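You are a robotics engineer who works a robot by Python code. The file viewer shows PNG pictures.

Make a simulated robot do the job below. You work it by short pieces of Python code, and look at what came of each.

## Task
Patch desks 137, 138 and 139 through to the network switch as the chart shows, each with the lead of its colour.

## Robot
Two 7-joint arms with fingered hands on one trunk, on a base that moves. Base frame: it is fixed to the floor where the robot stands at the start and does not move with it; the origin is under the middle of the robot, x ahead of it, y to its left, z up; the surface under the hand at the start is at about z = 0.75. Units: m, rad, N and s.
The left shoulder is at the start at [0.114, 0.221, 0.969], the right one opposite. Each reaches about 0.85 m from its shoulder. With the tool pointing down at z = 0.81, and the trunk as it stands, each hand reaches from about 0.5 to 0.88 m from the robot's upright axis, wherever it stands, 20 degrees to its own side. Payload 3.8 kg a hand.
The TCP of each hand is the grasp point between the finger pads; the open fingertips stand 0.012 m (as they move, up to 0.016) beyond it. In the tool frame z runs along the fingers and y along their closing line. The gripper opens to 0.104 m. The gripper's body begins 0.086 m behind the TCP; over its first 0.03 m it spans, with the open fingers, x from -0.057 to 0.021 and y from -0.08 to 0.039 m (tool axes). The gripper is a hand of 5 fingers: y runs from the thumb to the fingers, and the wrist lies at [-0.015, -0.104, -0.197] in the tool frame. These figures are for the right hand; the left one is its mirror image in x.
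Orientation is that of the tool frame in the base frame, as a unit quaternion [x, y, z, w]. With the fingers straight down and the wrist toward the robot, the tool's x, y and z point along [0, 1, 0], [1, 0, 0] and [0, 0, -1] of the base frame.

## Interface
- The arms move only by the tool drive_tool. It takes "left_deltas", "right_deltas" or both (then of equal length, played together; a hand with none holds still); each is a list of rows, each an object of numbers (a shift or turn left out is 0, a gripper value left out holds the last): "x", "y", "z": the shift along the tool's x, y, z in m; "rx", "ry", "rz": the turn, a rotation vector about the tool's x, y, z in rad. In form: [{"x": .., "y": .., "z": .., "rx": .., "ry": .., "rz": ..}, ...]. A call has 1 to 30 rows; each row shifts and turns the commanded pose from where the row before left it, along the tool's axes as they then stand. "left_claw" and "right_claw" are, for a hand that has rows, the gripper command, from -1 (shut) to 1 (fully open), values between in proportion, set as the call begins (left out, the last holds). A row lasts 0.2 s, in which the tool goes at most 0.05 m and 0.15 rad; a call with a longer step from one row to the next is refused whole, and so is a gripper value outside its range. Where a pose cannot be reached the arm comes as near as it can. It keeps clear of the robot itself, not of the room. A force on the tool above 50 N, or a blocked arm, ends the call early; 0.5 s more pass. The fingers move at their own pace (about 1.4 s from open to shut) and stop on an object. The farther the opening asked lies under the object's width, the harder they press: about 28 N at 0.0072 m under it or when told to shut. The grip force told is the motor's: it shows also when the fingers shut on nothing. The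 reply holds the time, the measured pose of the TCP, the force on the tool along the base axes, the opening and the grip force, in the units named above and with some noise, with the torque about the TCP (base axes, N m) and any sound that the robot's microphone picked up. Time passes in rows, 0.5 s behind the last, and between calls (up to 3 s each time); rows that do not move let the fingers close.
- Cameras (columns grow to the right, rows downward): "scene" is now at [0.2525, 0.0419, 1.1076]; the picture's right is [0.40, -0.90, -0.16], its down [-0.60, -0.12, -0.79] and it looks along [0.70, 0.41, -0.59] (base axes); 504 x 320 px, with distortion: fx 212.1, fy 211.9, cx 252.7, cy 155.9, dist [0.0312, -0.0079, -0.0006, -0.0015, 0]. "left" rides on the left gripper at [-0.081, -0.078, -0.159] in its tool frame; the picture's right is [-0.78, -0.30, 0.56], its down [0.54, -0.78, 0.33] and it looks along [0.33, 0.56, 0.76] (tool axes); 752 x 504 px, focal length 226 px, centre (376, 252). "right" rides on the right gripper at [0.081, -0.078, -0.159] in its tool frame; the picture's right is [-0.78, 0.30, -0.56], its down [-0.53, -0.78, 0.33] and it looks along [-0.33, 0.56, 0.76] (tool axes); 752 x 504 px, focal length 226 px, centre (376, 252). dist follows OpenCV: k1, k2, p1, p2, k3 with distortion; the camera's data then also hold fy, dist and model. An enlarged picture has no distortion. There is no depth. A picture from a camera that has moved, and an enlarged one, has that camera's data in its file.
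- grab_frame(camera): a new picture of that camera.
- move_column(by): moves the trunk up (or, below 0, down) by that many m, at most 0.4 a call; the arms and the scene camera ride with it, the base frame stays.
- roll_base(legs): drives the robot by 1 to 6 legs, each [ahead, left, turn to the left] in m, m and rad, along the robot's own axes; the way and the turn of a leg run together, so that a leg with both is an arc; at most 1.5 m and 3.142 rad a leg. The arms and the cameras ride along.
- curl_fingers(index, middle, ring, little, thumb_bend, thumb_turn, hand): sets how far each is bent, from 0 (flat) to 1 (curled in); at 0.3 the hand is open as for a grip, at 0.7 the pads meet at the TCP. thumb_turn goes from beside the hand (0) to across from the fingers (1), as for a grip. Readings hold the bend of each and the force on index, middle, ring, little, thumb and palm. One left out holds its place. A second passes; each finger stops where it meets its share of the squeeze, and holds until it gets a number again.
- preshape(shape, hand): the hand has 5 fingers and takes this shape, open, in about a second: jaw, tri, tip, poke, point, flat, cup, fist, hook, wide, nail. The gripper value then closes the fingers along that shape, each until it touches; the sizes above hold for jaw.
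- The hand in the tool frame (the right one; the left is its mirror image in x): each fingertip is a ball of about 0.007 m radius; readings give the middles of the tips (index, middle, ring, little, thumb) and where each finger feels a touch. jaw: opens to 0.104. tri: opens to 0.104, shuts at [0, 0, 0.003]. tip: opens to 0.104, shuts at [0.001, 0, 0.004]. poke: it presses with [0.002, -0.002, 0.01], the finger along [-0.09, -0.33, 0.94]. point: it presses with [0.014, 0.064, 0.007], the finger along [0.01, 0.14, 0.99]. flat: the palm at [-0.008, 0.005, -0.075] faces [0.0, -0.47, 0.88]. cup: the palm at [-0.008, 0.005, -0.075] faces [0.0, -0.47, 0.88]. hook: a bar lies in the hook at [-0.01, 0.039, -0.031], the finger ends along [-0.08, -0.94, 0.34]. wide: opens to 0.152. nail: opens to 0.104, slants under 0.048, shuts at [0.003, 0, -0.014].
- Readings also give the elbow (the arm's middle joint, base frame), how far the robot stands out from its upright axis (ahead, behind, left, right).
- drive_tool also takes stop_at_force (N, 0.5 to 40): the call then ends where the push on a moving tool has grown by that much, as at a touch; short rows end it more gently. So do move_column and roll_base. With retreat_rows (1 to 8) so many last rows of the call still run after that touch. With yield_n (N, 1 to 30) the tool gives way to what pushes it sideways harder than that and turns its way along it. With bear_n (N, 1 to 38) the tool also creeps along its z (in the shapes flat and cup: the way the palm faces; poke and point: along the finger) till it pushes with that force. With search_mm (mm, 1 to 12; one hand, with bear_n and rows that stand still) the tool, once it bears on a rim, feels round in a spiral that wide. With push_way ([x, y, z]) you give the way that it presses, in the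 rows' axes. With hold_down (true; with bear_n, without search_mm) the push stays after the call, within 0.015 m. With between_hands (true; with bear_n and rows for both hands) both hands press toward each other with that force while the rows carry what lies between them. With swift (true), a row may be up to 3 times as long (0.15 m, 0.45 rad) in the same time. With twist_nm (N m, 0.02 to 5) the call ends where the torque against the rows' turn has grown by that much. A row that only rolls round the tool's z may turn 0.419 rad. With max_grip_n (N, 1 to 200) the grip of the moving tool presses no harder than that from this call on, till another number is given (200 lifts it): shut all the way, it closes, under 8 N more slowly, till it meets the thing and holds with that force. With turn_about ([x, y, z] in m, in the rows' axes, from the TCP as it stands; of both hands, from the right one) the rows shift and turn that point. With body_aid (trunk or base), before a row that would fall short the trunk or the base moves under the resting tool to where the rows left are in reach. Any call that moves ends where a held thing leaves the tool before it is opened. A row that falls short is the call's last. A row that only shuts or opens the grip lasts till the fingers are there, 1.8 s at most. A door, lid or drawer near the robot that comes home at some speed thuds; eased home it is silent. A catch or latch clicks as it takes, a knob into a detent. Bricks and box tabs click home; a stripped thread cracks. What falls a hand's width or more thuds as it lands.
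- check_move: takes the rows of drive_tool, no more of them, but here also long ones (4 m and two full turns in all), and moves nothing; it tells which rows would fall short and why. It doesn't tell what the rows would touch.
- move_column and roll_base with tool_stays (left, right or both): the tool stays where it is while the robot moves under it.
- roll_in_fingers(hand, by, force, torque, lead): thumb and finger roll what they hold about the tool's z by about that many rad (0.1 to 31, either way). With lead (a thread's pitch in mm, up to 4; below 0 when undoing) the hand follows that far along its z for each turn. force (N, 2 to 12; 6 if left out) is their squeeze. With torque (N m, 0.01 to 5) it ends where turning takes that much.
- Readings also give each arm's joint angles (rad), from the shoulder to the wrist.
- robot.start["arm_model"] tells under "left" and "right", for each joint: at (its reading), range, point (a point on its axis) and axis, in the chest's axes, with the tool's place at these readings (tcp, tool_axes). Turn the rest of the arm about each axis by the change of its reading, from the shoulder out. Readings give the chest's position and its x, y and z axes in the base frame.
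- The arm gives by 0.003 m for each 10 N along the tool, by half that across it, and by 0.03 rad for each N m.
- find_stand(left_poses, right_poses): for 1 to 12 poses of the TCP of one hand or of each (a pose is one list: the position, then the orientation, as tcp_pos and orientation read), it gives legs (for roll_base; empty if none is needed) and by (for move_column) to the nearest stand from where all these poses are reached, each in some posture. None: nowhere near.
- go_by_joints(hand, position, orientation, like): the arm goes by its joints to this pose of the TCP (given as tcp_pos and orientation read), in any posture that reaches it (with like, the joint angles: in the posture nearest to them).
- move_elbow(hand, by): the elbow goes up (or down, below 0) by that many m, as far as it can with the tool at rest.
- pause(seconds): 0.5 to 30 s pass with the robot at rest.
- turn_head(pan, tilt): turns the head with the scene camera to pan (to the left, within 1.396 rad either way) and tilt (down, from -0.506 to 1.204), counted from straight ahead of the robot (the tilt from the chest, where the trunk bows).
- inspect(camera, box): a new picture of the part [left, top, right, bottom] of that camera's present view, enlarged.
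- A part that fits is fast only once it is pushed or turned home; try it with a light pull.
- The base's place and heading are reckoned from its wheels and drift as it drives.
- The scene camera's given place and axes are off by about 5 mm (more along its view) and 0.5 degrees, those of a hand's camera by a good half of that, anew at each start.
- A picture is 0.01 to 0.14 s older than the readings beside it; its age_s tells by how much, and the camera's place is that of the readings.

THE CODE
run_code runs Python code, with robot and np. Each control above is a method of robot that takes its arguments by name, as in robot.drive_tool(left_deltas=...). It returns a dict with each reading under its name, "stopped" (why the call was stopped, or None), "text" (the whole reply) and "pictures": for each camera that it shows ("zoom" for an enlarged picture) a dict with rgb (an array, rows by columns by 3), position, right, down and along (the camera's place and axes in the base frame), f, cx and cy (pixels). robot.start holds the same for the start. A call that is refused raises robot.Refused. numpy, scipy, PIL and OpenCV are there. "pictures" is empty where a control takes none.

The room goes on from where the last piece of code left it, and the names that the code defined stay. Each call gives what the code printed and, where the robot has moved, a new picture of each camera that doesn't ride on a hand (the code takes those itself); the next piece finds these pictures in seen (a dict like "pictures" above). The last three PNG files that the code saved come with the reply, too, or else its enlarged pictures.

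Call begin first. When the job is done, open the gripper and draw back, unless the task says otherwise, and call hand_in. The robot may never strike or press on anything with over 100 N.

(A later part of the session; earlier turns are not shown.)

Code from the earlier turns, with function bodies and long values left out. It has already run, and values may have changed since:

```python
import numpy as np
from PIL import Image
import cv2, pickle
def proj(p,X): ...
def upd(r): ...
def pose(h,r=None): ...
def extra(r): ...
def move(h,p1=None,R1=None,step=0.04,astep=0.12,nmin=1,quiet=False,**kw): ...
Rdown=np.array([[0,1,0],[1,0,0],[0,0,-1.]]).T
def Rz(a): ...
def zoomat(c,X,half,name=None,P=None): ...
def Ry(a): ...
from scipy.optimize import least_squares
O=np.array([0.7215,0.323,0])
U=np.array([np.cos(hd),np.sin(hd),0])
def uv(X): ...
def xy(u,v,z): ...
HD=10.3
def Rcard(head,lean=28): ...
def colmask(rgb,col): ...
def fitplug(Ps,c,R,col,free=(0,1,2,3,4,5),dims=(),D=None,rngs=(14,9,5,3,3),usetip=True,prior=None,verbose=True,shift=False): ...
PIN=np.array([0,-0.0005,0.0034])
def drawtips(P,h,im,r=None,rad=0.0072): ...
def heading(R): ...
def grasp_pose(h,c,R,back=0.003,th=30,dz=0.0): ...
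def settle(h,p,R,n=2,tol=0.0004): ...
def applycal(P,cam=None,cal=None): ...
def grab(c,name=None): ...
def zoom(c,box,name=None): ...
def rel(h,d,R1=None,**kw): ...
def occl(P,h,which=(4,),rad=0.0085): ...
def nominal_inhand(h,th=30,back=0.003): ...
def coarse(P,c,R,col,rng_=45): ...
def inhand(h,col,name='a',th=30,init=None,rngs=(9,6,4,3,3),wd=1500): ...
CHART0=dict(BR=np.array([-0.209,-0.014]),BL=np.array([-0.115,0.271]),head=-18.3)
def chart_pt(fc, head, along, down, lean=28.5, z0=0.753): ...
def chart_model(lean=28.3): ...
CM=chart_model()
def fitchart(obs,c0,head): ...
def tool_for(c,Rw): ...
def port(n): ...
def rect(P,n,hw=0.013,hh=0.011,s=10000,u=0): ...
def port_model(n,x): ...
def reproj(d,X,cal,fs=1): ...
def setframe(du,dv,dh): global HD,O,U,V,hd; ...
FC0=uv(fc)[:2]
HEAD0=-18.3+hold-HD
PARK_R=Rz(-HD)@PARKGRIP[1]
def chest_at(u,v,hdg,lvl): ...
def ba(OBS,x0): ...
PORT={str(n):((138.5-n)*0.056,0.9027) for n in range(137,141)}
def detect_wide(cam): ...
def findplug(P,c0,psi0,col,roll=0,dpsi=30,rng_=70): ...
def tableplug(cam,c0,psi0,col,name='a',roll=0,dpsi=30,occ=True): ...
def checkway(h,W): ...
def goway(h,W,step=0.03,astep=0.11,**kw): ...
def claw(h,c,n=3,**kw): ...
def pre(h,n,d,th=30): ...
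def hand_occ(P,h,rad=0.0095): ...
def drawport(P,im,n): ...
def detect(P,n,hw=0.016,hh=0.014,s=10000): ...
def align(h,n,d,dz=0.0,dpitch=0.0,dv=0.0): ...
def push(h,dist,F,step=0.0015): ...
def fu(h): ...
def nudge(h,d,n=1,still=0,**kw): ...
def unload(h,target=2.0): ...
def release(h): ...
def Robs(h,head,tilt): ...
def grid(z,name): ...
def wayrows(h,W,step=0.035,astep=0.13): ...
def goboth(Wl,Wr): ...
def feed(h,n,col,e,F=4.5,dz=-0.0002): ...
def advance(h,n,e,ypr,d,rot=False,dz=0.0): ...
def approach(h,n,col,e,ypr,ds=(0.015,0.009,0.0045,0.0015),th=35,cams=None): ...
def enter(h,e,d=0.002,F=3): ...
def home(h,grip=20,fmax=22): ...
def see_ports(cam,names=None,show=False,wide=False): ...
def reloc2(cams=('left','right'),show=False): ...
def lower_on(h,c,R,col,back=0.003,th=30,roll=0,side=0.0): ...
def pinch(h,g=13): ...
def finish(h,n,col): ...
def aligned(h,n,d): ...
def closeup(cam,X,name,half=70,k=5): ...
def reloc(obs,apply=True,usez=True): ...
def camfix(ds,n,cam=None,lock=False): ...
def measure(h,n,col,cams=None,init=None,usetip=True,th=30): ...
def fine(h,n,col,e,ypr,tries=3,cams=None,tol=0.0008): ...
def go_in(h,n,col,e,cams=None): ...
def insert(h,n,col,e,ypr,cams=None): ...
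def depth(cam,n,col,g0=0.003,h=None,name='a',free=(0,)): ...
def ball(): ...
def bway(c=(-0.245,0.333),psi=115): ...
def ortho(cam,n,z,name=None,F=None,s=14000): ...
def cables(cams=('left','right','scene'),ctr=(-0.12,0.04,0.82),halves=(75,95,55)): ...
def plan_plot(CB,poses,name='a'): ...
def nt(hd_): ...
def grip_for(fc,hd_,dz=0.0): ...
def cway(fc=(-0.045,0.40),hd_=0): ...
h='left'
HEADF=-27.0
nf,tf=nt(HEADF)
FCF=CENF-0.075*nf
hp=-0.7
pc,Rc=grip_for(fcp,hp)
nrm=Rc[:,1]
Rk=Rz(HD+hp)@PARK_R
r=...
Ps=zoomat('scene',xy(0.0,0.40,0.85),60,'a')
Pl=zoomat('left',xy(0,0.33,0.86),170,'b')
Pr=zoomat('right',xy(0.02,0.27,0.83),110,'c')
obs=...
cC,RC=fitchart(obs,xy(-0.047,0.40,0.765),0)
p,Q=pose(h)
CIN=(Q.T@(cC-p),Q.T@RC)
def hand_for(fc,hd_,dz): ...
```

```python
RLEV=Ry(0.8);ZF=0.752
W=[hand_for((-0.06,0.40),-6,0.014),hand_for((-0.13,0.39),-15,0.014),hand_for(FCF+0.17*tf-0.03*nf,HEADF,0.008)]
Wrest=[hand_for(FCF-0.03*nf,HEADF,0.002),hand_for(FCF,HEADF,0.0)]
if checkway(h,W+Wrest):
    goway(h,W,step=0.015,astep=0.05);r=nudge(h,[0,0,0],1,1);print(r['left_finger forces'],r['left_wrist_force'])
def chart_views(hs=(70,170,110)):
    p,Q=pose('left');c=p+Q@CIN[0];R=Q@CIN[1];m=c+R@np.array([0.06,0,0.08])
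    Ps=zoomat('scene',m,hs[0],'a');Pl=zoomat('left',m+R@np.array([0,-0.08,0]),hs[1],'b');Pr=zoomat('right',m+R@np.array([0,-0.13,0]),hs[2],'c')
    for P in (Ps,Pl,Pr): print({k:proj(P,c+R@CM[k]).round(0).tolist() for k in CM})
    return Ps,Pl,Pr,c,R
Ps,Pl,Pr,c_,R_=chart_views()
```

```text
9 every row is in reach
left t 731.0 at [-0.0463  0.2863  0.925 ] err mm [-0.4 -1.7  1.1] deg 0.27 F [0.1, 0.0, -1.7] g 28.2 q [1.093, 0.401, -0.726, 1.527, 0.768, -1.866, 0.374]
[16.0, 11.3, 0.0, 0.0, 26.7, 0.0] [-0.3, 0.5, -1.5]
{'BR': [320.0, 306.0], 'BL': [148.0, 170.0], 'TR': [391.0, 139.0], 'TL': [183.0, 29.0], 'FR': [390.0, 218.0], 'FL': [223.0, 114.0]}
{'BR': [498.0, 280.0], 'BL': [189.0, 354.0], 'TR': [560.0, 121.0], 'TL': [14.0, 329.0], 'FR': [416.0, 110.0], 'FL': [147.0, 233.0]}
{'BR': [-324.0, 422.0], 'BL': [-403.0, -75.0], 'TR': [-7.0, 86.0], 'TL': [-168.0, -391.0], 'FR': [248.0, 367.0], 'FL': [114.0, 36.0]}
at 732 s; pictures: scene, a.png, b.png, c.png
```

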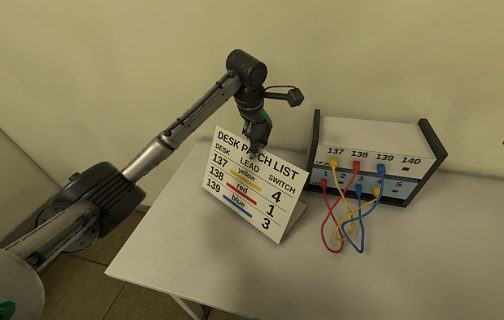

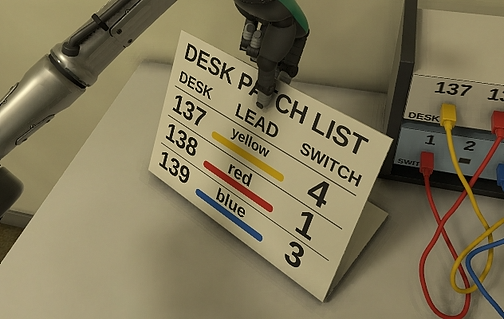

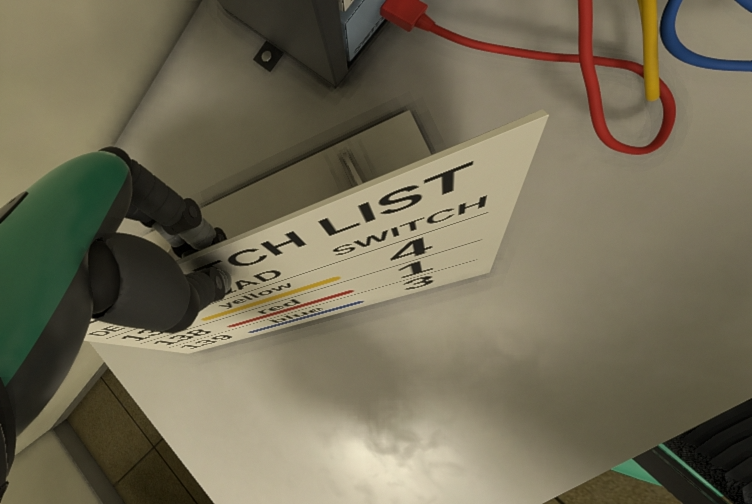

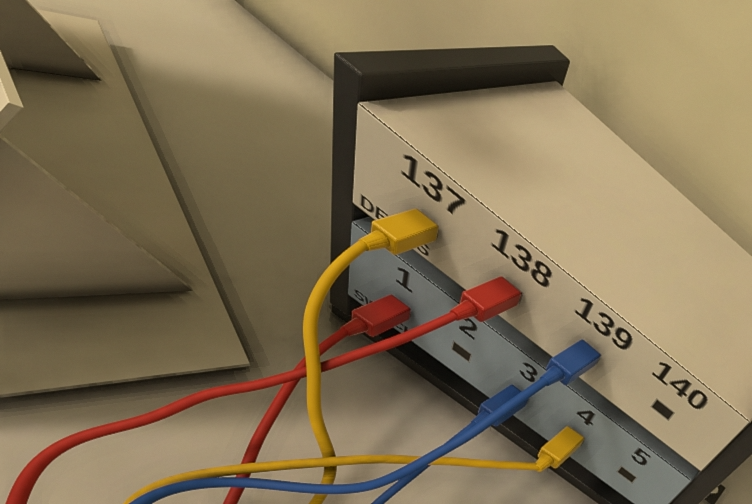

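```python
for cand in [(xy(-0.08,-0.20,0.90),Robs('right',50,40)),(xy(-0.07,-0.20,0.92),Robs('right',45,30)),(xy(-0.06,-0.19,0.96),Robs('right',45,20))]:
    if checkway('right',[cand]):
        print(uv(cand[0]+cand[1]@np.array([0.081,-0.078,-0.159])));goway('right',[cand]);break
nudge('right',[0,0,0],1,0)
Ps,Pl,Pr,c_,R_=chart_views((70,170,130))
```

```text
5 every row is in reach
[-0.2462 -0.272   0.9717]
right t 733.6 at [-0.0784 -0.2002  0.9002] err mm [1.6 0.2 0.2] deg 0.19 F [-0.4, -0.1, -1.0] g 0.0 q [0.25, 0.478, 0.499, 1.548, 1.656, -1.435, -1.216]
{'BR': [318.0, 305.0], 'BL': [147.0, 169.0], 'TR': [391.0, 140.0], 'TL': [183.0, 29.0], 'FR': [389.0, 218.0], 'FL': [222.0, 114.0]}
{'BR': [498.0, 281.0], 'BL': [191.0, 355.0], 'TR': [558.0, 121.0], 'TL': [15.0, 329.0], 'FR': [416.0, 110.0], 'FL': [148.0, 233.0]}
{'BR': [201.0, 285.0], 'BL': [362.0, 253.0], 'TR': [471.0, 171.0], 'TL': [513.0, 188.0], 'FR': [425.0, 399.0], 'FL': [481.0, 328.0]}
at 734 s; pictures: scene, a.png, b.png, c.png
```

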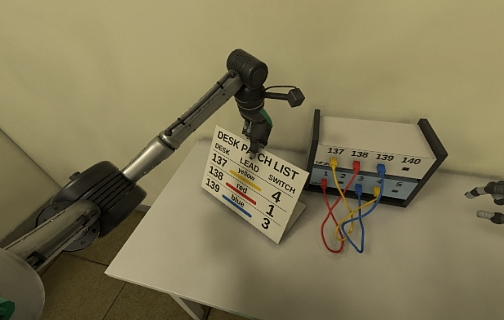

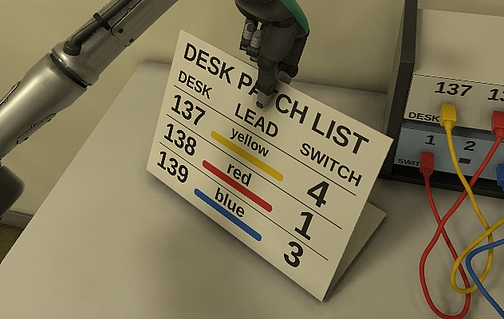

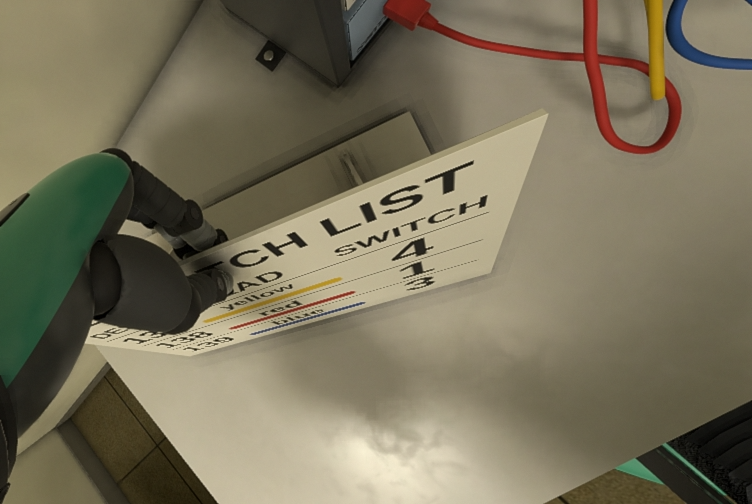

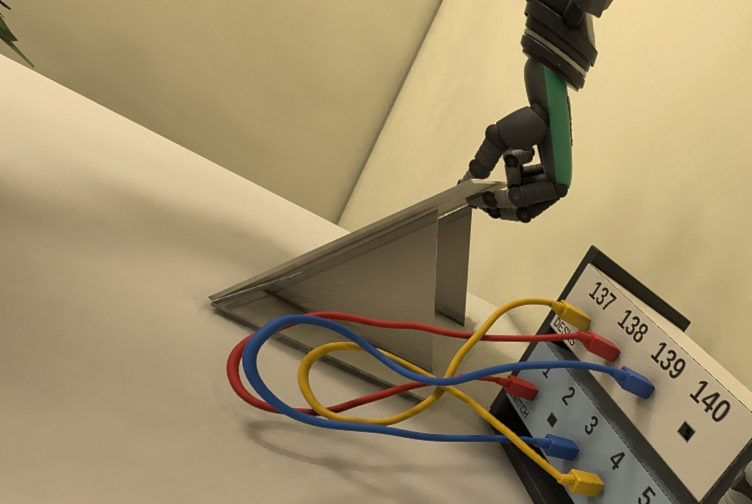

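```python
obs=[(Ps,'BR',322,301),(Ps,'BL',146,169),(Ps,'TR',392,139),(Ps,'TL',182,29),(Ps,'FR',387,214),(Pl,'BR',491,274),(Pl,'BL',188,356),(Pl,'TR',548,114),(Pl,'FR',412,112),(Pr,'BR',208,297),(Pr,'TR',470,180)]
cC,RC=fitchart(obs,c_,HEADF)
p,Q=pose(h);CIN=(Q.T@(cC-p),Q.T@RC)
W=[hand_for(FCF+0.15*tf-0.03*nf,HEADF,0.004),hand_for(FCF+0.075*tf-0.03*nf,HEADF,0.003)]
goway(h,W,step=0.005,astep=0.03,stop_at_force=3);r=nudge(h,[0,0,0],1,1);print(r['left_finger forces'],r['left_wrist_force'])
Ps,Pl,Pr,c_,R_=chart_views((70,170,130))
```

```text
front mid [-0.1275  0.3294  0.7583] ypr [-26.1   0.8   1.2] rms 1.19
   BR [-0.193  0.195  0.758]
   BL [-0.061  0.464  0.764]
   TR [-0.103  0.146  0.942]
   TL [0.029 0.416 0.948]
   FR [-0.058  0.128  0.755]
   FL [0.074 0.398 0.761]
left t 738.2 at [-0.0917  0.2055  0.9209] err mm [-2.4  0.9 -0.1] deg 0.28 F [-0.3, -0.3, -1.6] g 28.1 q [1.154, 0.351, -0.925, 1.623, 0.871, -1.852, 0.627]
[16.2, 10.9, 0.0, 0.1, 26.4, 0.0] [-0.3, -0.6, -1.4]
{'BR': [334.0, 325.0], 'BL': [134.0, 165.0], 'TR': [425.0, 152.0], 'TL': [177.0, 18.0], 'FR': [400.0, 221.0], 'FL': [209.0, 101.0]}
{'BR': [494.0, 278.0], 'BL': [192.0, 357.0], 'TR': [554.0, 121.0], 'TL': [19.0, 334.0], 'FR': [412.0, 113.0], 'FL': [148.0, 237.0]}
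{'BR': [75.0, 300.0], 'BL': [325.0, 250.0], 'TR': [432.0, 147.0], 'TL': [500.0, 173.0], 'FR': [385.0, 434.0], 'FL': [465.0, 333.0]}
at 739 s; pictures: scene, a.png, b.png, c.png
```

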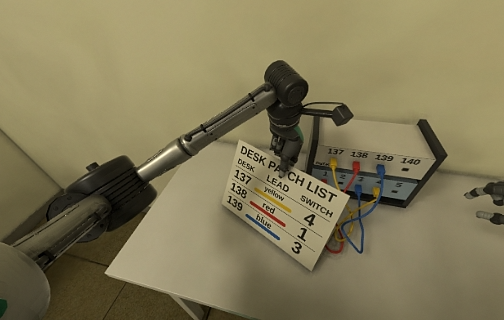

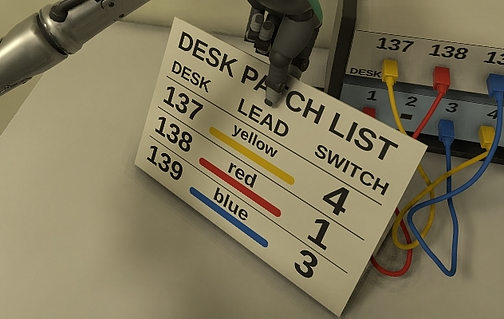

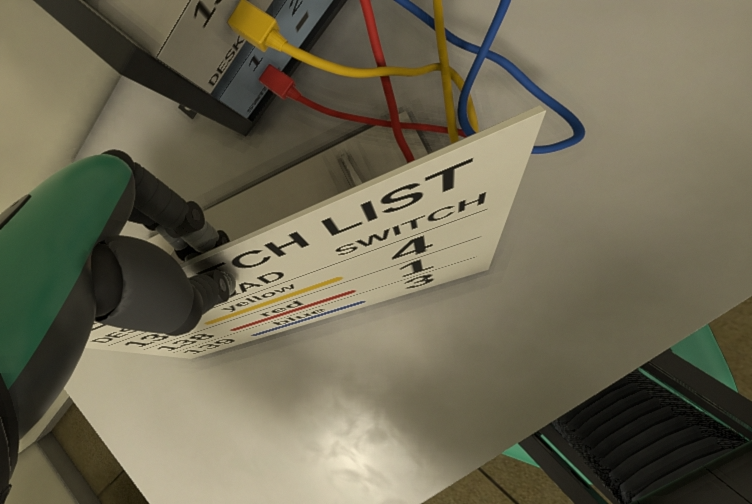

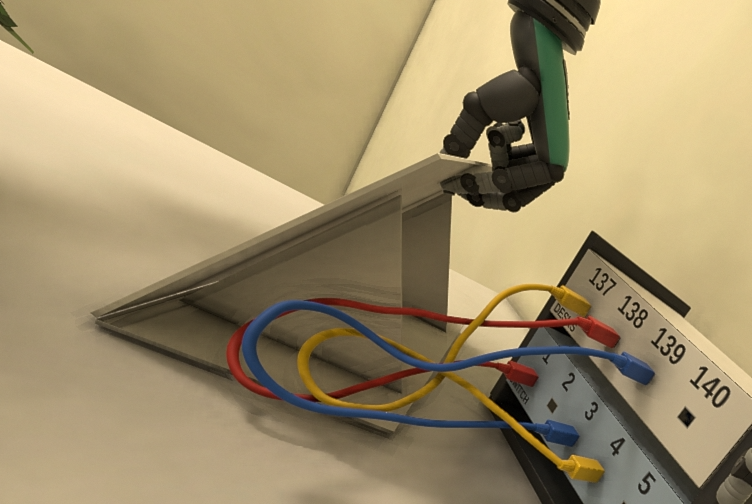

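```python
W=[hand_for(FCF-0.025*nf,HEADF,0.003)]
goway(h,W,step=0.005,astep=0.03,stop_at_force=3);r=nudge(h,[0,0,0],1,1);print(r['left_finger forces'],r['left_wrist_force'])
Ps,Pl,Pr,c_,R_=chart_views((80,170,150))
```

```text
left t 742.4 at [-0.1185  0.1325  0.9209] err mm [ 1.1 -2.3 -0.1] deg 0.06 F [0.0, 0.4, -2.1] g 28.4 q [1.241, 0.23, -1.077, 1.597, 0.918, -1.827, 0.806]
[15.8, 10.7, 0.1, 0.1, 25.9, 0.0] [-0.2, 0.6, -0.5]
{'BR': [338.0, 319.0], 'BL': [135.0, 160.0], 'TR': [436.0, 161.0], 'TL': [180.0, 26.0], 'FR': [388.0, 215.0], 'FL': [199.0, 98.0]}
{'BR': [494.0, 278.0], 'BL': [191.0, 358.0], 'TR': [557.0, 118.0], 'TL': [18.0, 335.0], 'FR': [412.0, 112.0], 'FL': [146.0, 238.0]}
{'BR': [-57.0, 310.0], 'BL': [259.0, 235.0], 'TR': [353.0, 134.0], 'TL': [431.0, 159.0], 'FR': [309.0, 438.0], 'FL': [398.0, 313.0]}
at 743 s; pictures: scene, a.png, b.png, c.png
```

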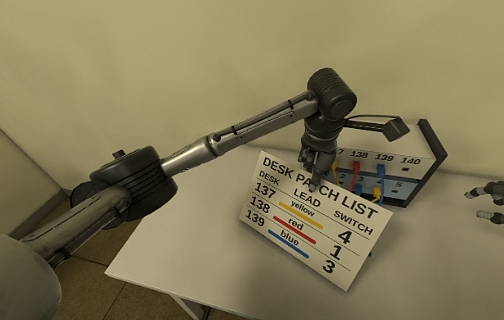

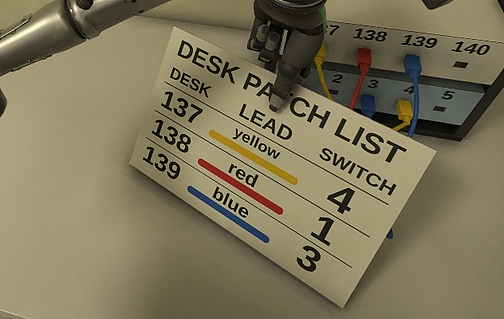

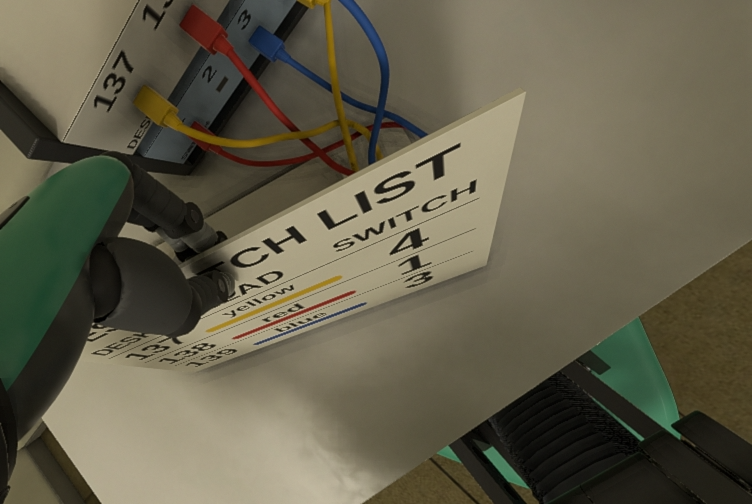

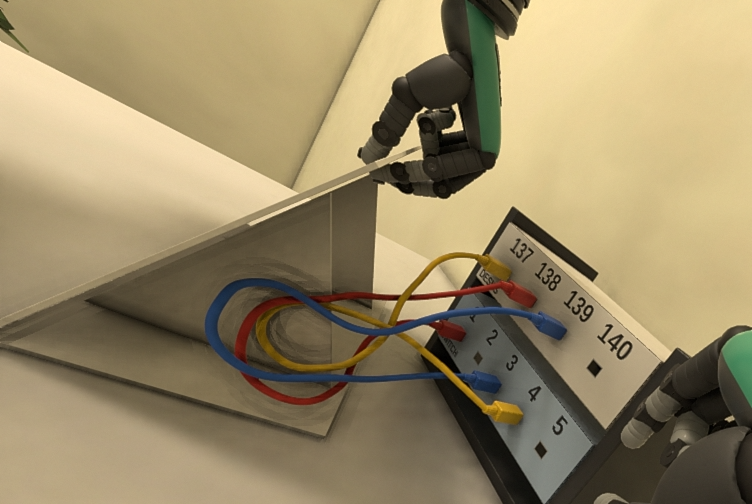

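```python
obs=[(Ps,'BR',342,308),(Ps,'BL',129,162),(Ps,'TR',436,151),(Ps,'TL',172,27),(Pl,'BR',486,266),(Pl,'BL',197,372),(Pl,'TR',524,90),(Pr,'FR',325,436)]
cC,RC=fitchart(obs,c_,HEADF)
p,Q=pose(h);CIN2=(Q.T@(cC-p),Q.T@RC);print(uv(p))
def disp(c,R):
    out={}
    for nm,q in dict(front=[0,0,0],com=[0.06,0,0.045],foot=[0.075,0,0],rear=[0.151,0,0],top=[0.1,0,0.188]).items():
        a=uv(c+R@np.array(q))[:2];b=np.array(FC0)+(Rz(HEAD0)@np.array(q))[:2];out[nm]=((a-b)*1000).round(0).tolist(),round(float(np.linalg.norm(a-b))*1000)
    print(out,'turn',round(heading(R)-HD-HEAD0,1))
disp(cC,RC)
```

```text
front mid [-0.2037  0.1723  0.7579] ypr [-22.3   1.9   1.3] rms 1.44
   BR [-0.261  0.033  0.757]
   BL [-0.147  0.311  0.764]
   TR [-0.164 -0.011  0.939]
   TL [-0.05   0.267  0.946]
   FR [-0.121 -0.024  0.751]
   FL [-0.007  0.254  0.758]
[-0.1186  0.1326  0.9208]
{'front': ([-43.0, 39.0], 58), 'com': ([-43.0, 34.0], 55), 'foot': ([-45.0, 35.0], 57), 'rear': ([-46.0, 31.0], 56), 'top': ([-41.0, 27.0], 49)} turn -3.2
at 743 s; pictures: none, as the robot has not moved
```

```python
CIN=CIN2
W=[hand_for(FCF,-26,0.002)]
print(uv(W[0][0]))
goway(h,W,step=0.003,astep=0.015,stop_at_force=2.5);r=nudge(h,[0,0,0],1,2);print(r['left_finger forces'],r['left_wrist_force'])
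Ps,Pl,Pr,c_,R_=chart_views((80,170,170))
```

```text
[-0.0982  0.1237  0.9188]
left t 745.0 at [-0.0981  0.1263  0.9193] err mm [-0.5  2.5  0.5] deg 0.45 F [-0.2, 0.8, -1.2] g 28.4 q [1.293, 0.222, -1.119, 1.511, 0.967, -1.731, 0.717]
[14.9, 11.5, 0.0, 0.0, 26.1, 0.0] [-0.4, -0.1, -2.3]
{'BR': [335.0, 310.0], 'BL': [136.0, 161.0], 'TR': [431.0, 156.0], 'TL': [181.0, 30.0], 'FR': [383.0, 212.0], 'FL': [197.0, 101.0]}
{'BR': [495.0, 274.0], 'BL': [201.0, 380.0], 'TR': [526.0, 98.0], 'TL': [20.0, 360.0], 'FR': [399.0, 118.0], 'FL': [149.0, 259.0]}
{'BR': [29.0, 303.0], 'BL': [251.0, 224.0], 'TR': [355.0, 159.0], 'TL': [397.0, 160.0], 'FR': [309.0, 401.0], 'FL': [367.0, 289.0]}
at 746 s; pictures: scene, a.png, b.png, c.png
```

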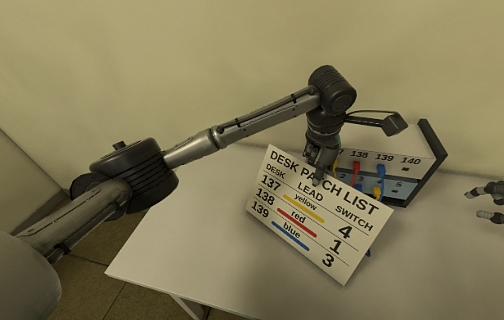

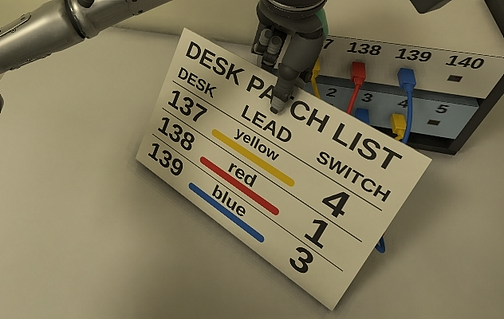

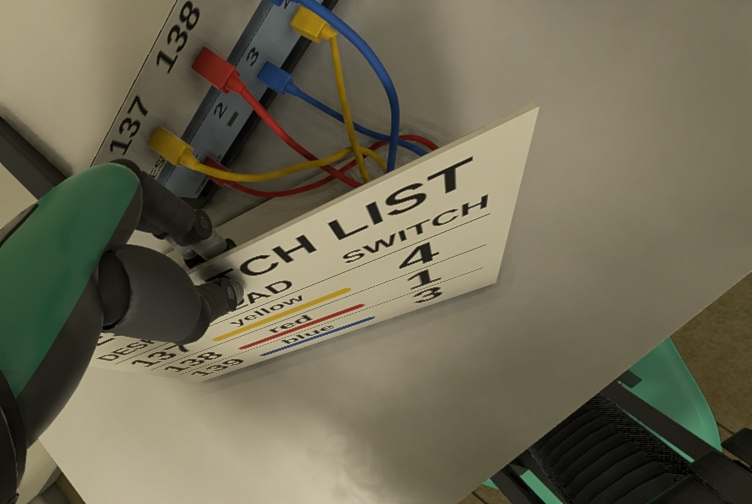

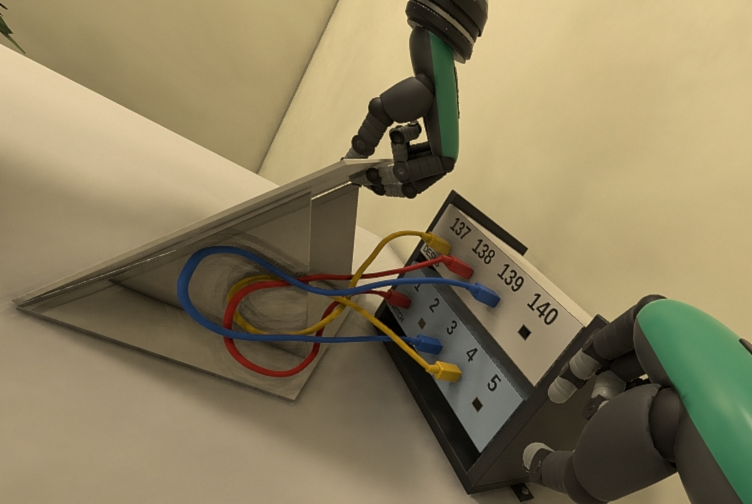

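```python
obs=[(Ps,'BR',332,310),(Ps,'BL',136,158),(Ps,'TR',432,159),(Ps,'TL',184,27),(Pl,'BR',497,283),(Pl,'BL',197,382),(Pl,'TR',539,106),(Pr,'FR',295,401),(Pr,'BR',13,301),(Pr,'TR',345,159)]
cC,RC=fitchart(obs,c_,HEADF);disp(cC,RC)
```

```text
front mid [-0.1808  0.1708  0.7551] ypr [-27.6   1.6   1.1] rms 1.39
   BR [-0.25   0.038  0.755]
   BL [-0.111  0.304  0.761]
   TR [-0.159 -0.014  0.937]
   TL [-0.02   0.252  0.943]
   FR [-0.116 -0.032  0.75 ]
   FL [0.023 0.234 0.756]
{'front': ([-20.0, 37.0], 43), 'com': ([-23.0, 28.0], 36), 'foot': ([-25.0, 27.0], 37), 'rear': ([-29.0, 17.0], 34), 'top': ([-23.0, 18.0], 29)} turn -8.5
at 746 s; pictures: none, as the robot has not moved
```

```python
p,Q=pose(h);CIN=(Q.T@(cC-p),Q.T@RC)
RLEV=Ry(1.0)
W=[hand_for((-0.1805,0.1585),-25.0,0.002)]
print(uv(W[0][0])-uv(p))
goway(h,W,step=0.002,astep=0.012,stop_at_force=2.5)
r=upd(robot.pause(seconds=0.6));print('F',r['left_wrist_force'])
r=nudge(h,[0,0,-0.006],12,stop_at_force=2.0);r=upd(robot.pause(seconds=0.6));print('F',r['left_wrist_force'],uv(pose(h)[0]))
Ps,Pl,Pr,c_,R_=chart_views((80,170,170))
```

```text
[ 0.002  -0.0048 -0.0001]
left t 747.0 at [-0.0957  0.1209  0.9178] err mm [ 0.7 -0.5 -1.4] deg 0.21 F [0.1, 0.0, -2.1] g 27.9 q [1.286, 0.215, -1.11, 1.504, 0.955, -1.723, 0.761]
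F [0.3, 0.4, -1.5]
   >> stopped in row 10 (left hand): the force on the tool changed by as much as was asked; the commanded pose now lies on the row's line, as far along as the tool got
F [-0.4, 1.8, -0.9] [-0.0963  0.1204  0.9143]
{'BR': [338.0, 309.0], 'BL': [134.0, 163.0], 'TR': [432.0, 154.0], 'TL': [179.0, 31.0], 'FR': [381.0, 209.0], 'FL': [193.0, 101.0]}
{'BR': [492.0, 278.0], 'BL': [195.0, 377.0], 'TR': [535.0, 103.0], 'TL': [18.0, 350.0], 'FR': [400.0, 121.0], 'FL': [147.0, 254.0]}
{'BR': [28.0, 306.0], 'BL': [246.0, 214.0], 'TR': [360.0, 161.0], 'TL': [394.0, 149.0], 'FR': [312.0, 398.0], 'FL': [364.0, 278.0]}
at 751 s; pictures: scene, a.png, b.png, c.png
```

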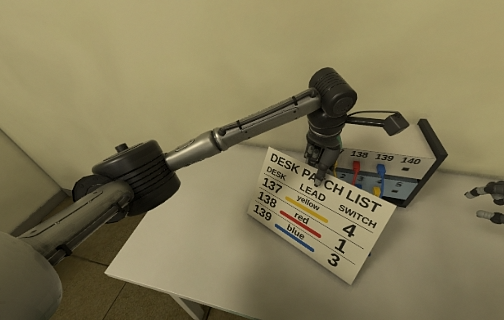

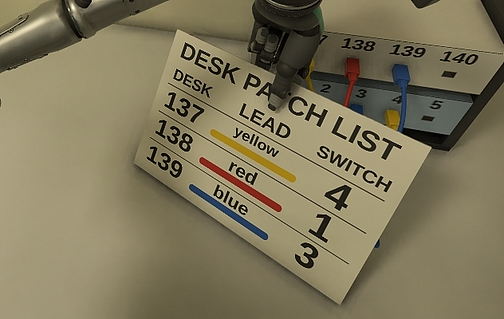

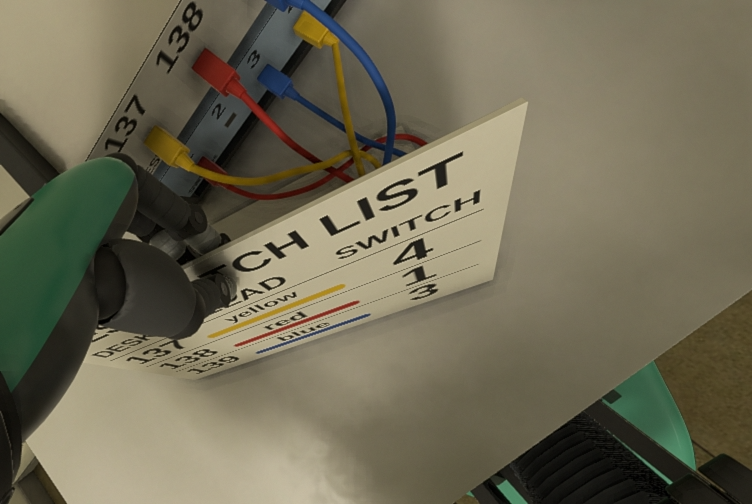

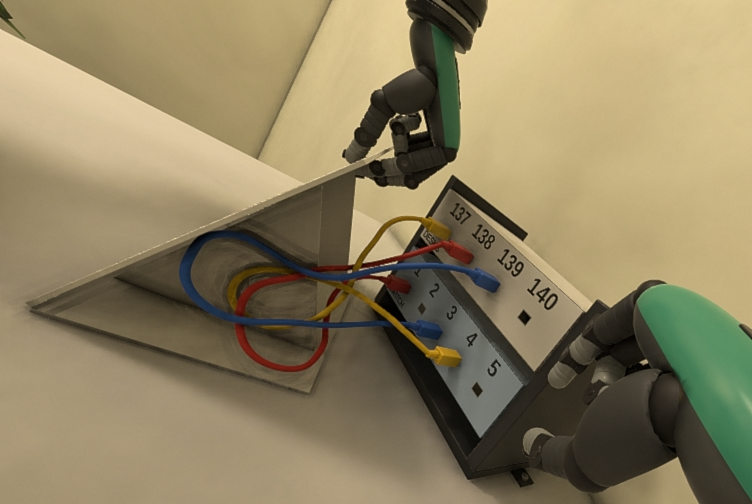

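```python
nudge(h,[0,0,-0.001],1,0);r=upd(robot.pause(seconds=0.6));print('F',r['left_wrist_force'],uv(pose(h)[0]))
r=claw(h,-0.8,3);extra(r);r=claw(h,-0.45,4);extra(r);print(r['left_width'],r['left_finger forces'],r['left_wrist_force'])
p,Q=pose(h);up=Rcard(HD-25,22)[:,2]
r=move(h,p-up*0.06,Q,step=0.005,stop_at_force=2.5,quiet=True);print(r['left_finger forces'],uv(pose(h)[0]))
Ps=zoomat('scene',xy(-0.12,0.13,0.83),80,'a');Pl=zoomat('left',xy(-0.15,0.06,0.83),170,'b');Pr=zoomat('right',xy(-0.17,0.02,0.83),170,'c')
```

```text
F [0.5, -1.0, 0.5] [-0.0957  0.1209  0.9141]
   >> left joints allow a turn about the tool's z of: [1.745, -1.571]
   >> left joints allow a turn about the tool's z of: [1.745, -1.571]
0.0271 [0.0, 0.0, 0.0, 0.0, 0.0, 0.0] [-0.6, -0.3, -0.6]
[0.0, 0.0, 0.0, 0.1, 0.0, 0.0] [-0.0742  0.1101  0.9693]
at 758 s; pictures: scene, a.png, b.png, c.png
```

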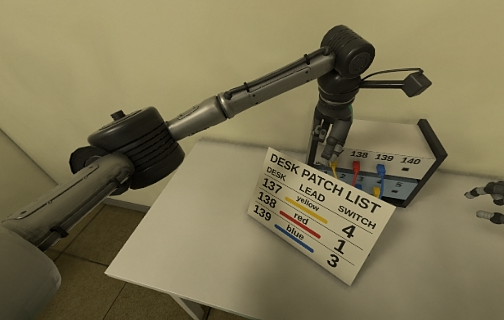

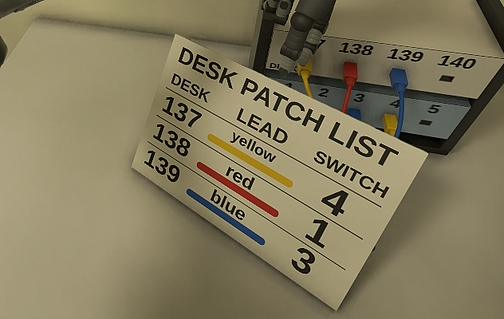

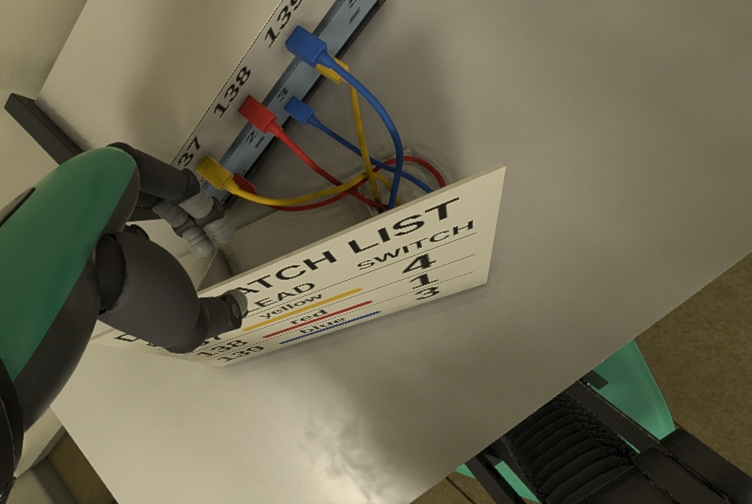

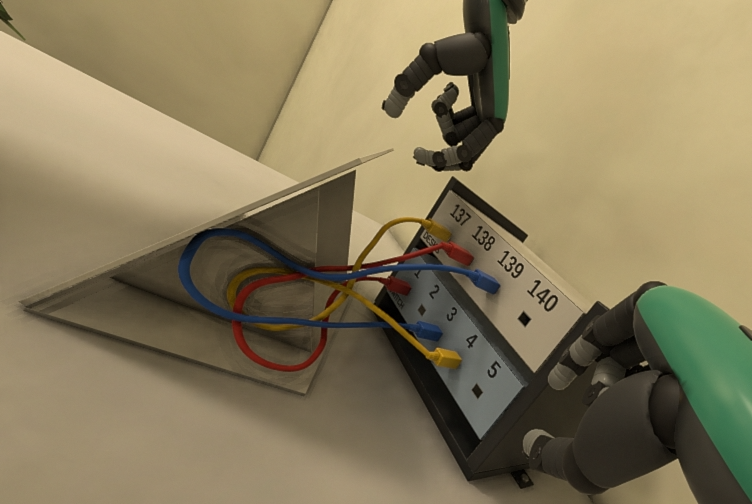

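```python
obs=[(Ps,'BR',335,311),(Ps,'BL',131,167),(Ps,'TR',428,154),(Ps,'TL',175,34),(Pl,'BR',485,284),(Pl,'BL',223,366),(Pl,'TR',506,167),(Pr,'FR',304,395),(Pr,'BR',20,302),(Pr,'TL',392,150)]
cC,RC=fitchart(obs,xy(-0.18,0.16,0.753),-25);disp(cC,RC);CEND=(cC,RC)
ob=[see_ports(c_,wide=True,show=True) for c_ in ('right','scene','left')]
y=reloc(ob,apply=False)
S0=robot.start['pictures'];print(list(S0),CHART0 if not isinstance(CHART0,dict) else list(CHART0))
Image.fromarray(S0['scene']['rgb']).resize((1008,640),Image.BICUBIC).save('a.png')
for k,nm in (('left','b'),('right','c')):
    if k in S0: Image.fromarray(S0[k]['rgb']).save(nm+'.png')
```

```text
front mid [-0.1832  0.1611  0.7504] ypr [-25.2   1.6  -0. ] rms 1.33
   BR [-0.247  0.025  0.754]
   BL [-0.119  0.297  0.753]
   TR [-0.152 -0.019  0.936]
   TL [-0.025  0.252  0.935]
   FR [-0.11  -0.039  0.748]
   FL [0.017 0.233 0.748]
{'front': ([-23.0, 28.0], 36), 'com': ([-24.0, 21.0], 32), 'foot': ([-26.0, 20.0], 33), 'rear': ([-29.0, 13.0], 32), 'top': ([-22.0, 16.0], 27)} turn -6.1
right 140 [ 0.   0.6 -0.5] [13.04  9.02] 0.94
right 2 [-0.   1.6 -1.3] [13.05  9.05] 0.97
right 5 [-0.   0.2 -1.2] [13.05  9.03] 0.97
scene 140 [-0.   1.3  2.8] [13.03  9.19] 0.93
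scene 5 [0.  1.  3.4] [13.  9.] 0.96
left 140 [-0.  -2.7 -5.7] [13.52  9.22] 0.89
left 2 [-3.   0.3  3.8] [12.88  8.81] 0.96
left 5 [-3.   0.4  1. ] [13.16  8.98] 0.96
reloc du,dv mm [-1.03 -0.35] dh deg -0.22 per view [-1.  -1.5  0.3  3.2  1.   1.1 -1.4  0.4  0.4] rms 0.16 n [3, 2, 3]
['scene', 'right', 'left'] ['BR', 'BL', 'head']
at 758 s; pictures: a.png, b.png, c.png
```

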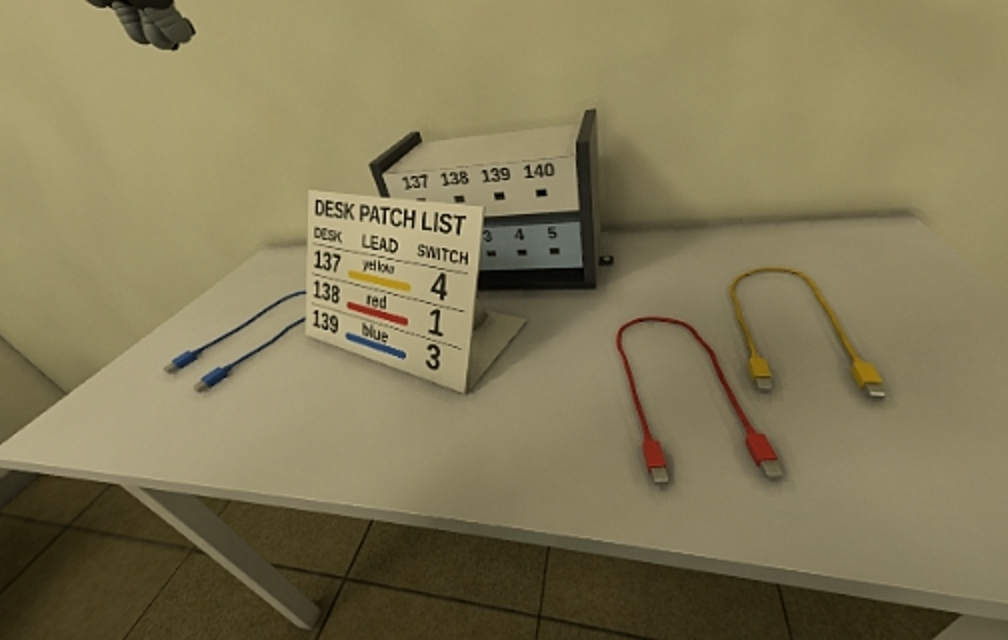

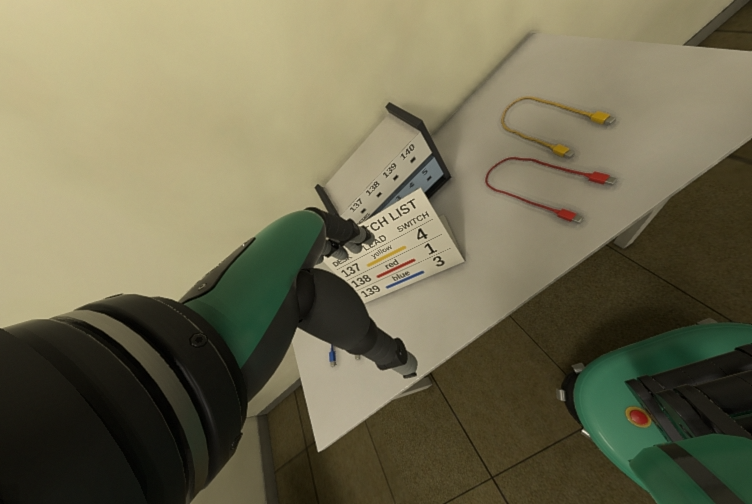

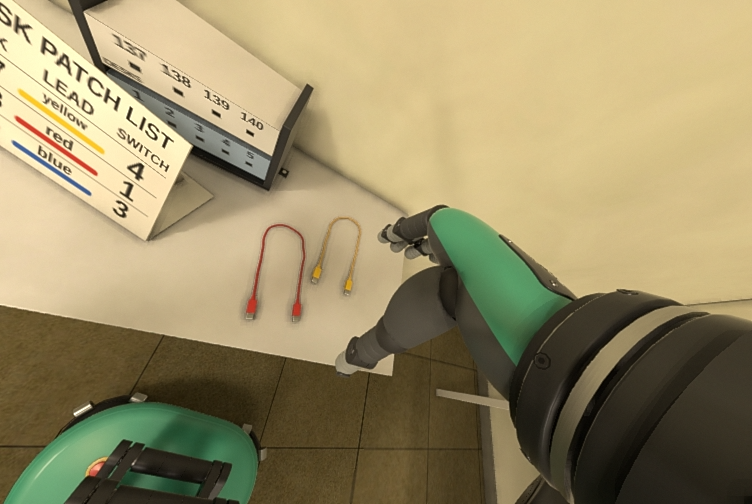

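```python
Ss,Sl,Sr=S0['scene'],S0['left'],S0['right']
h2=lambda a,b:((a+0.5)/2-0.5,(b+0.5)/2-0.5)
po=[(Ss,'139',*h2(499,196)),(Ss,'140',*h2(541,193)),(Ss,'4',*h2(522,252)),(Ss,'5',*h2(554,251)),(Ss,'3',*h2(491,254)),
    (Sr,'137',134,66),(Sr,'138',178,91),(Sr,'139',217,113),(Sr,'140',250,132),(Sr,'5',249,164),(Sr,'4',225,152),(Sr,'3',199,139),
    (Sl,'140',412,160),(Sl,'139',396,177),(Sl,'138',379,194),(Sl,'137',361,211)]
def fr(x): 
    Vv=np.array([-np.sin(x[2]),np.cos(x[2]),0]);return np.concatenate([proj(P,np.array([x[0],x[1],PORT[n][1]])+Vv*PORT[n][0])-[a,b] for P,n,a,b in po])
s=least_squares(fr,[O[0],O[1],np.radians(HD)]);x=s.x;print('rack at start',x[:2],np.degrees(x[2]),'rms',np.sqrt(np.mean(s.fun**2)))
co=[(Ss,'BR',*h2(466,392)),(Ss,'BL',*h2(305,336)),(Ss,'TR',*h2(484,206)),(Ss,'TL',*h2(309,190)),(Ss,'FR',*h2(527,318)),(Sl,'BR',464,262),(Sl,'TR',419,186),(Sr,'BR',146,240),(Sr,'TR',193,145),(Sr,'FR',214,196)]
def fc_(y): return np.concatenate([proj(P,np.array([y[0],y[1],0.751])+Rz(np.degrees(y[2]))@Ry(1.0)@CM[k])-[a,b] for P,k,a,b in co])
s2=least_squares(fc_,[*xy(*FC0,0)[:2],np.radians(HD+HEAD0)]);yy=s2.x
d=Rz(-np.degrees(x[2]))@np.r_[yy[:2]-x[:2],0];print('chart front mid in rack frame',d[:2],'head',np.degrees(yy[2]-x[2]),'rms',np.sqrt(np.mean(s2.fun**2)),'recorded',FC0,HEAD0)
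```

```text
rack at start [0.7264 0.327 ] 10.639929303433064 rms 0.7565953471517027
chart front mid in rack frame [-0.1645  0.1301] head -17.742805501141127 rms 1.1414676054934034 recorded [-0.1604  0.1334] -19.03778374906483
at 758 s; pictures: none, as the robot has not moved
```

```python
p,Q=pose('left')
W=[(p+[0,0,0.04],Q),(xy(-0.12,0.16,1.05),Rz(HD-15)@Ry(5)@Rdown)]
if checkway('left',W): goway('left',W)
upd(robot.pause(seconds=1.0))
A=zoomat('right',xy(-0.13,0.02,0.83),130)
r=upd(robot.pause(seconds=30));extra(r)
B=zoomat('right',xy(-0.13,0.02,0.83),130,'a')
ga,gb=[cv2.GaussianBlur(cv2.cvtColor(P['rgb'],cv2.COLOR_RGB2GRAY).astype('f4'),(0,0),1.2) for P in (A,B)]
ga/=ga.mean();gb/=gb.mean()
Image.fromarray(np.clip(128+(gb-ga)*300,0,255).astype('u1')).save('b.png')
grab('left','c')
```

```text
3 every row is in reach
left t 760.0 at [-0.1209  0.1603  1.05  ] err mm [-1.   0.1  0. ] deg 0.27 F [0.3, 0.5, 0.7] g 0.1 q [1.6, 0.525, -1.185, 1.969, 1.112, -1.667, 1.061]
at 791 s; pictures: scene, a.png, b.png, c.png
```

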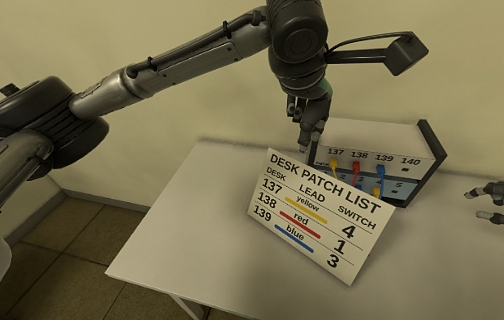

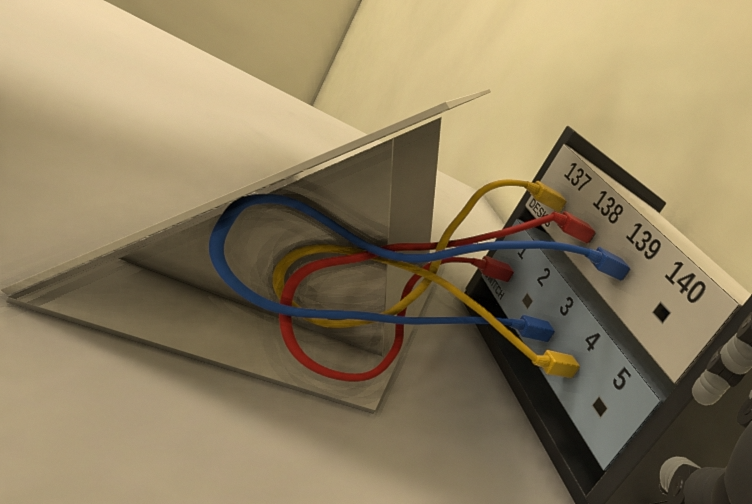

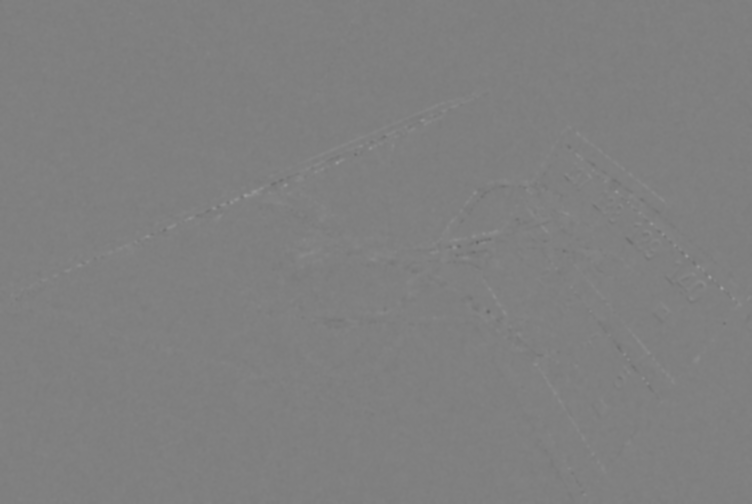

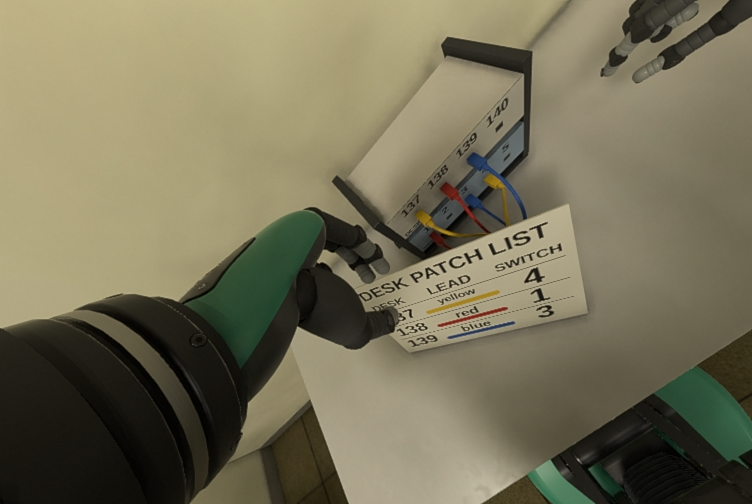

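```python
for n_,col in (('137','yellow'),('138','red'),('139','blue'),('1','red'),('3','blue'),('4','yellow')):
    print(n_,col);depth('right',n_,col,g0=0.0005,free=(0,2,4,5),name='c')
zoomat('right',xy(-0.012,-0.0,0.86),55,'a');zoomat('left',xy(-0.012,0.02,0.86),60,'b');closeup('right',port('1')-U*0.012,'c',70,5)
```

```text
137 yellow
fit n [54] mad px 0.23 c [-0.0123  0.084   0.9025] ypr [ 0.9 -0.9 -0. ] {}
  ports ['140', '2', '5'] body front rel port mm [ 0.36  0.2  -0.02]
138 red
fit n [59] mad px 0.17 c [-0.0137  0.028   0.9026] ypr [-3.4 -1.6  0. ] {}
  ports ['140', '2', '5'] body front rel port mm [-1.06 -0.73  0.25]
139 blue
fit n [50] mad px 0.22 c [-0.0135 -0.028   0.903 ] ypr [-1.5 -0.   0. ] {}
  ports ['140', '2', '5'] body front rel port mm [-0.8  -0.33  0.3 ]
1 red
fit n [53] mad px 0.18 c [-0.0122  0.092   0.8171] ypr [ 0.4 -1.3 -0. ] {}
  ports ['140', '2', '5'] body front rel port mm [ 0.54  0.1  -0.22]
3 blue
fit n [56] mad px 0.25 c [-0.0131 -0.      0.8174] ypr [-1.8 -1.6  0. ] {}
  ports ['140', '2', '5'] body front rel port mm [-0.42 -0.4   0.19]
4 yellow
fit n [59] mad px 0.27 c [-0.013  -0.046   0.8177] ypr [-0.6 -0.1  0. ] {}
  ports ['140', '2', '5'] body front rel port mm [-0.26 -0.12  0.15]
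at 791 s; pictures: a.png, b.png, c.png
```

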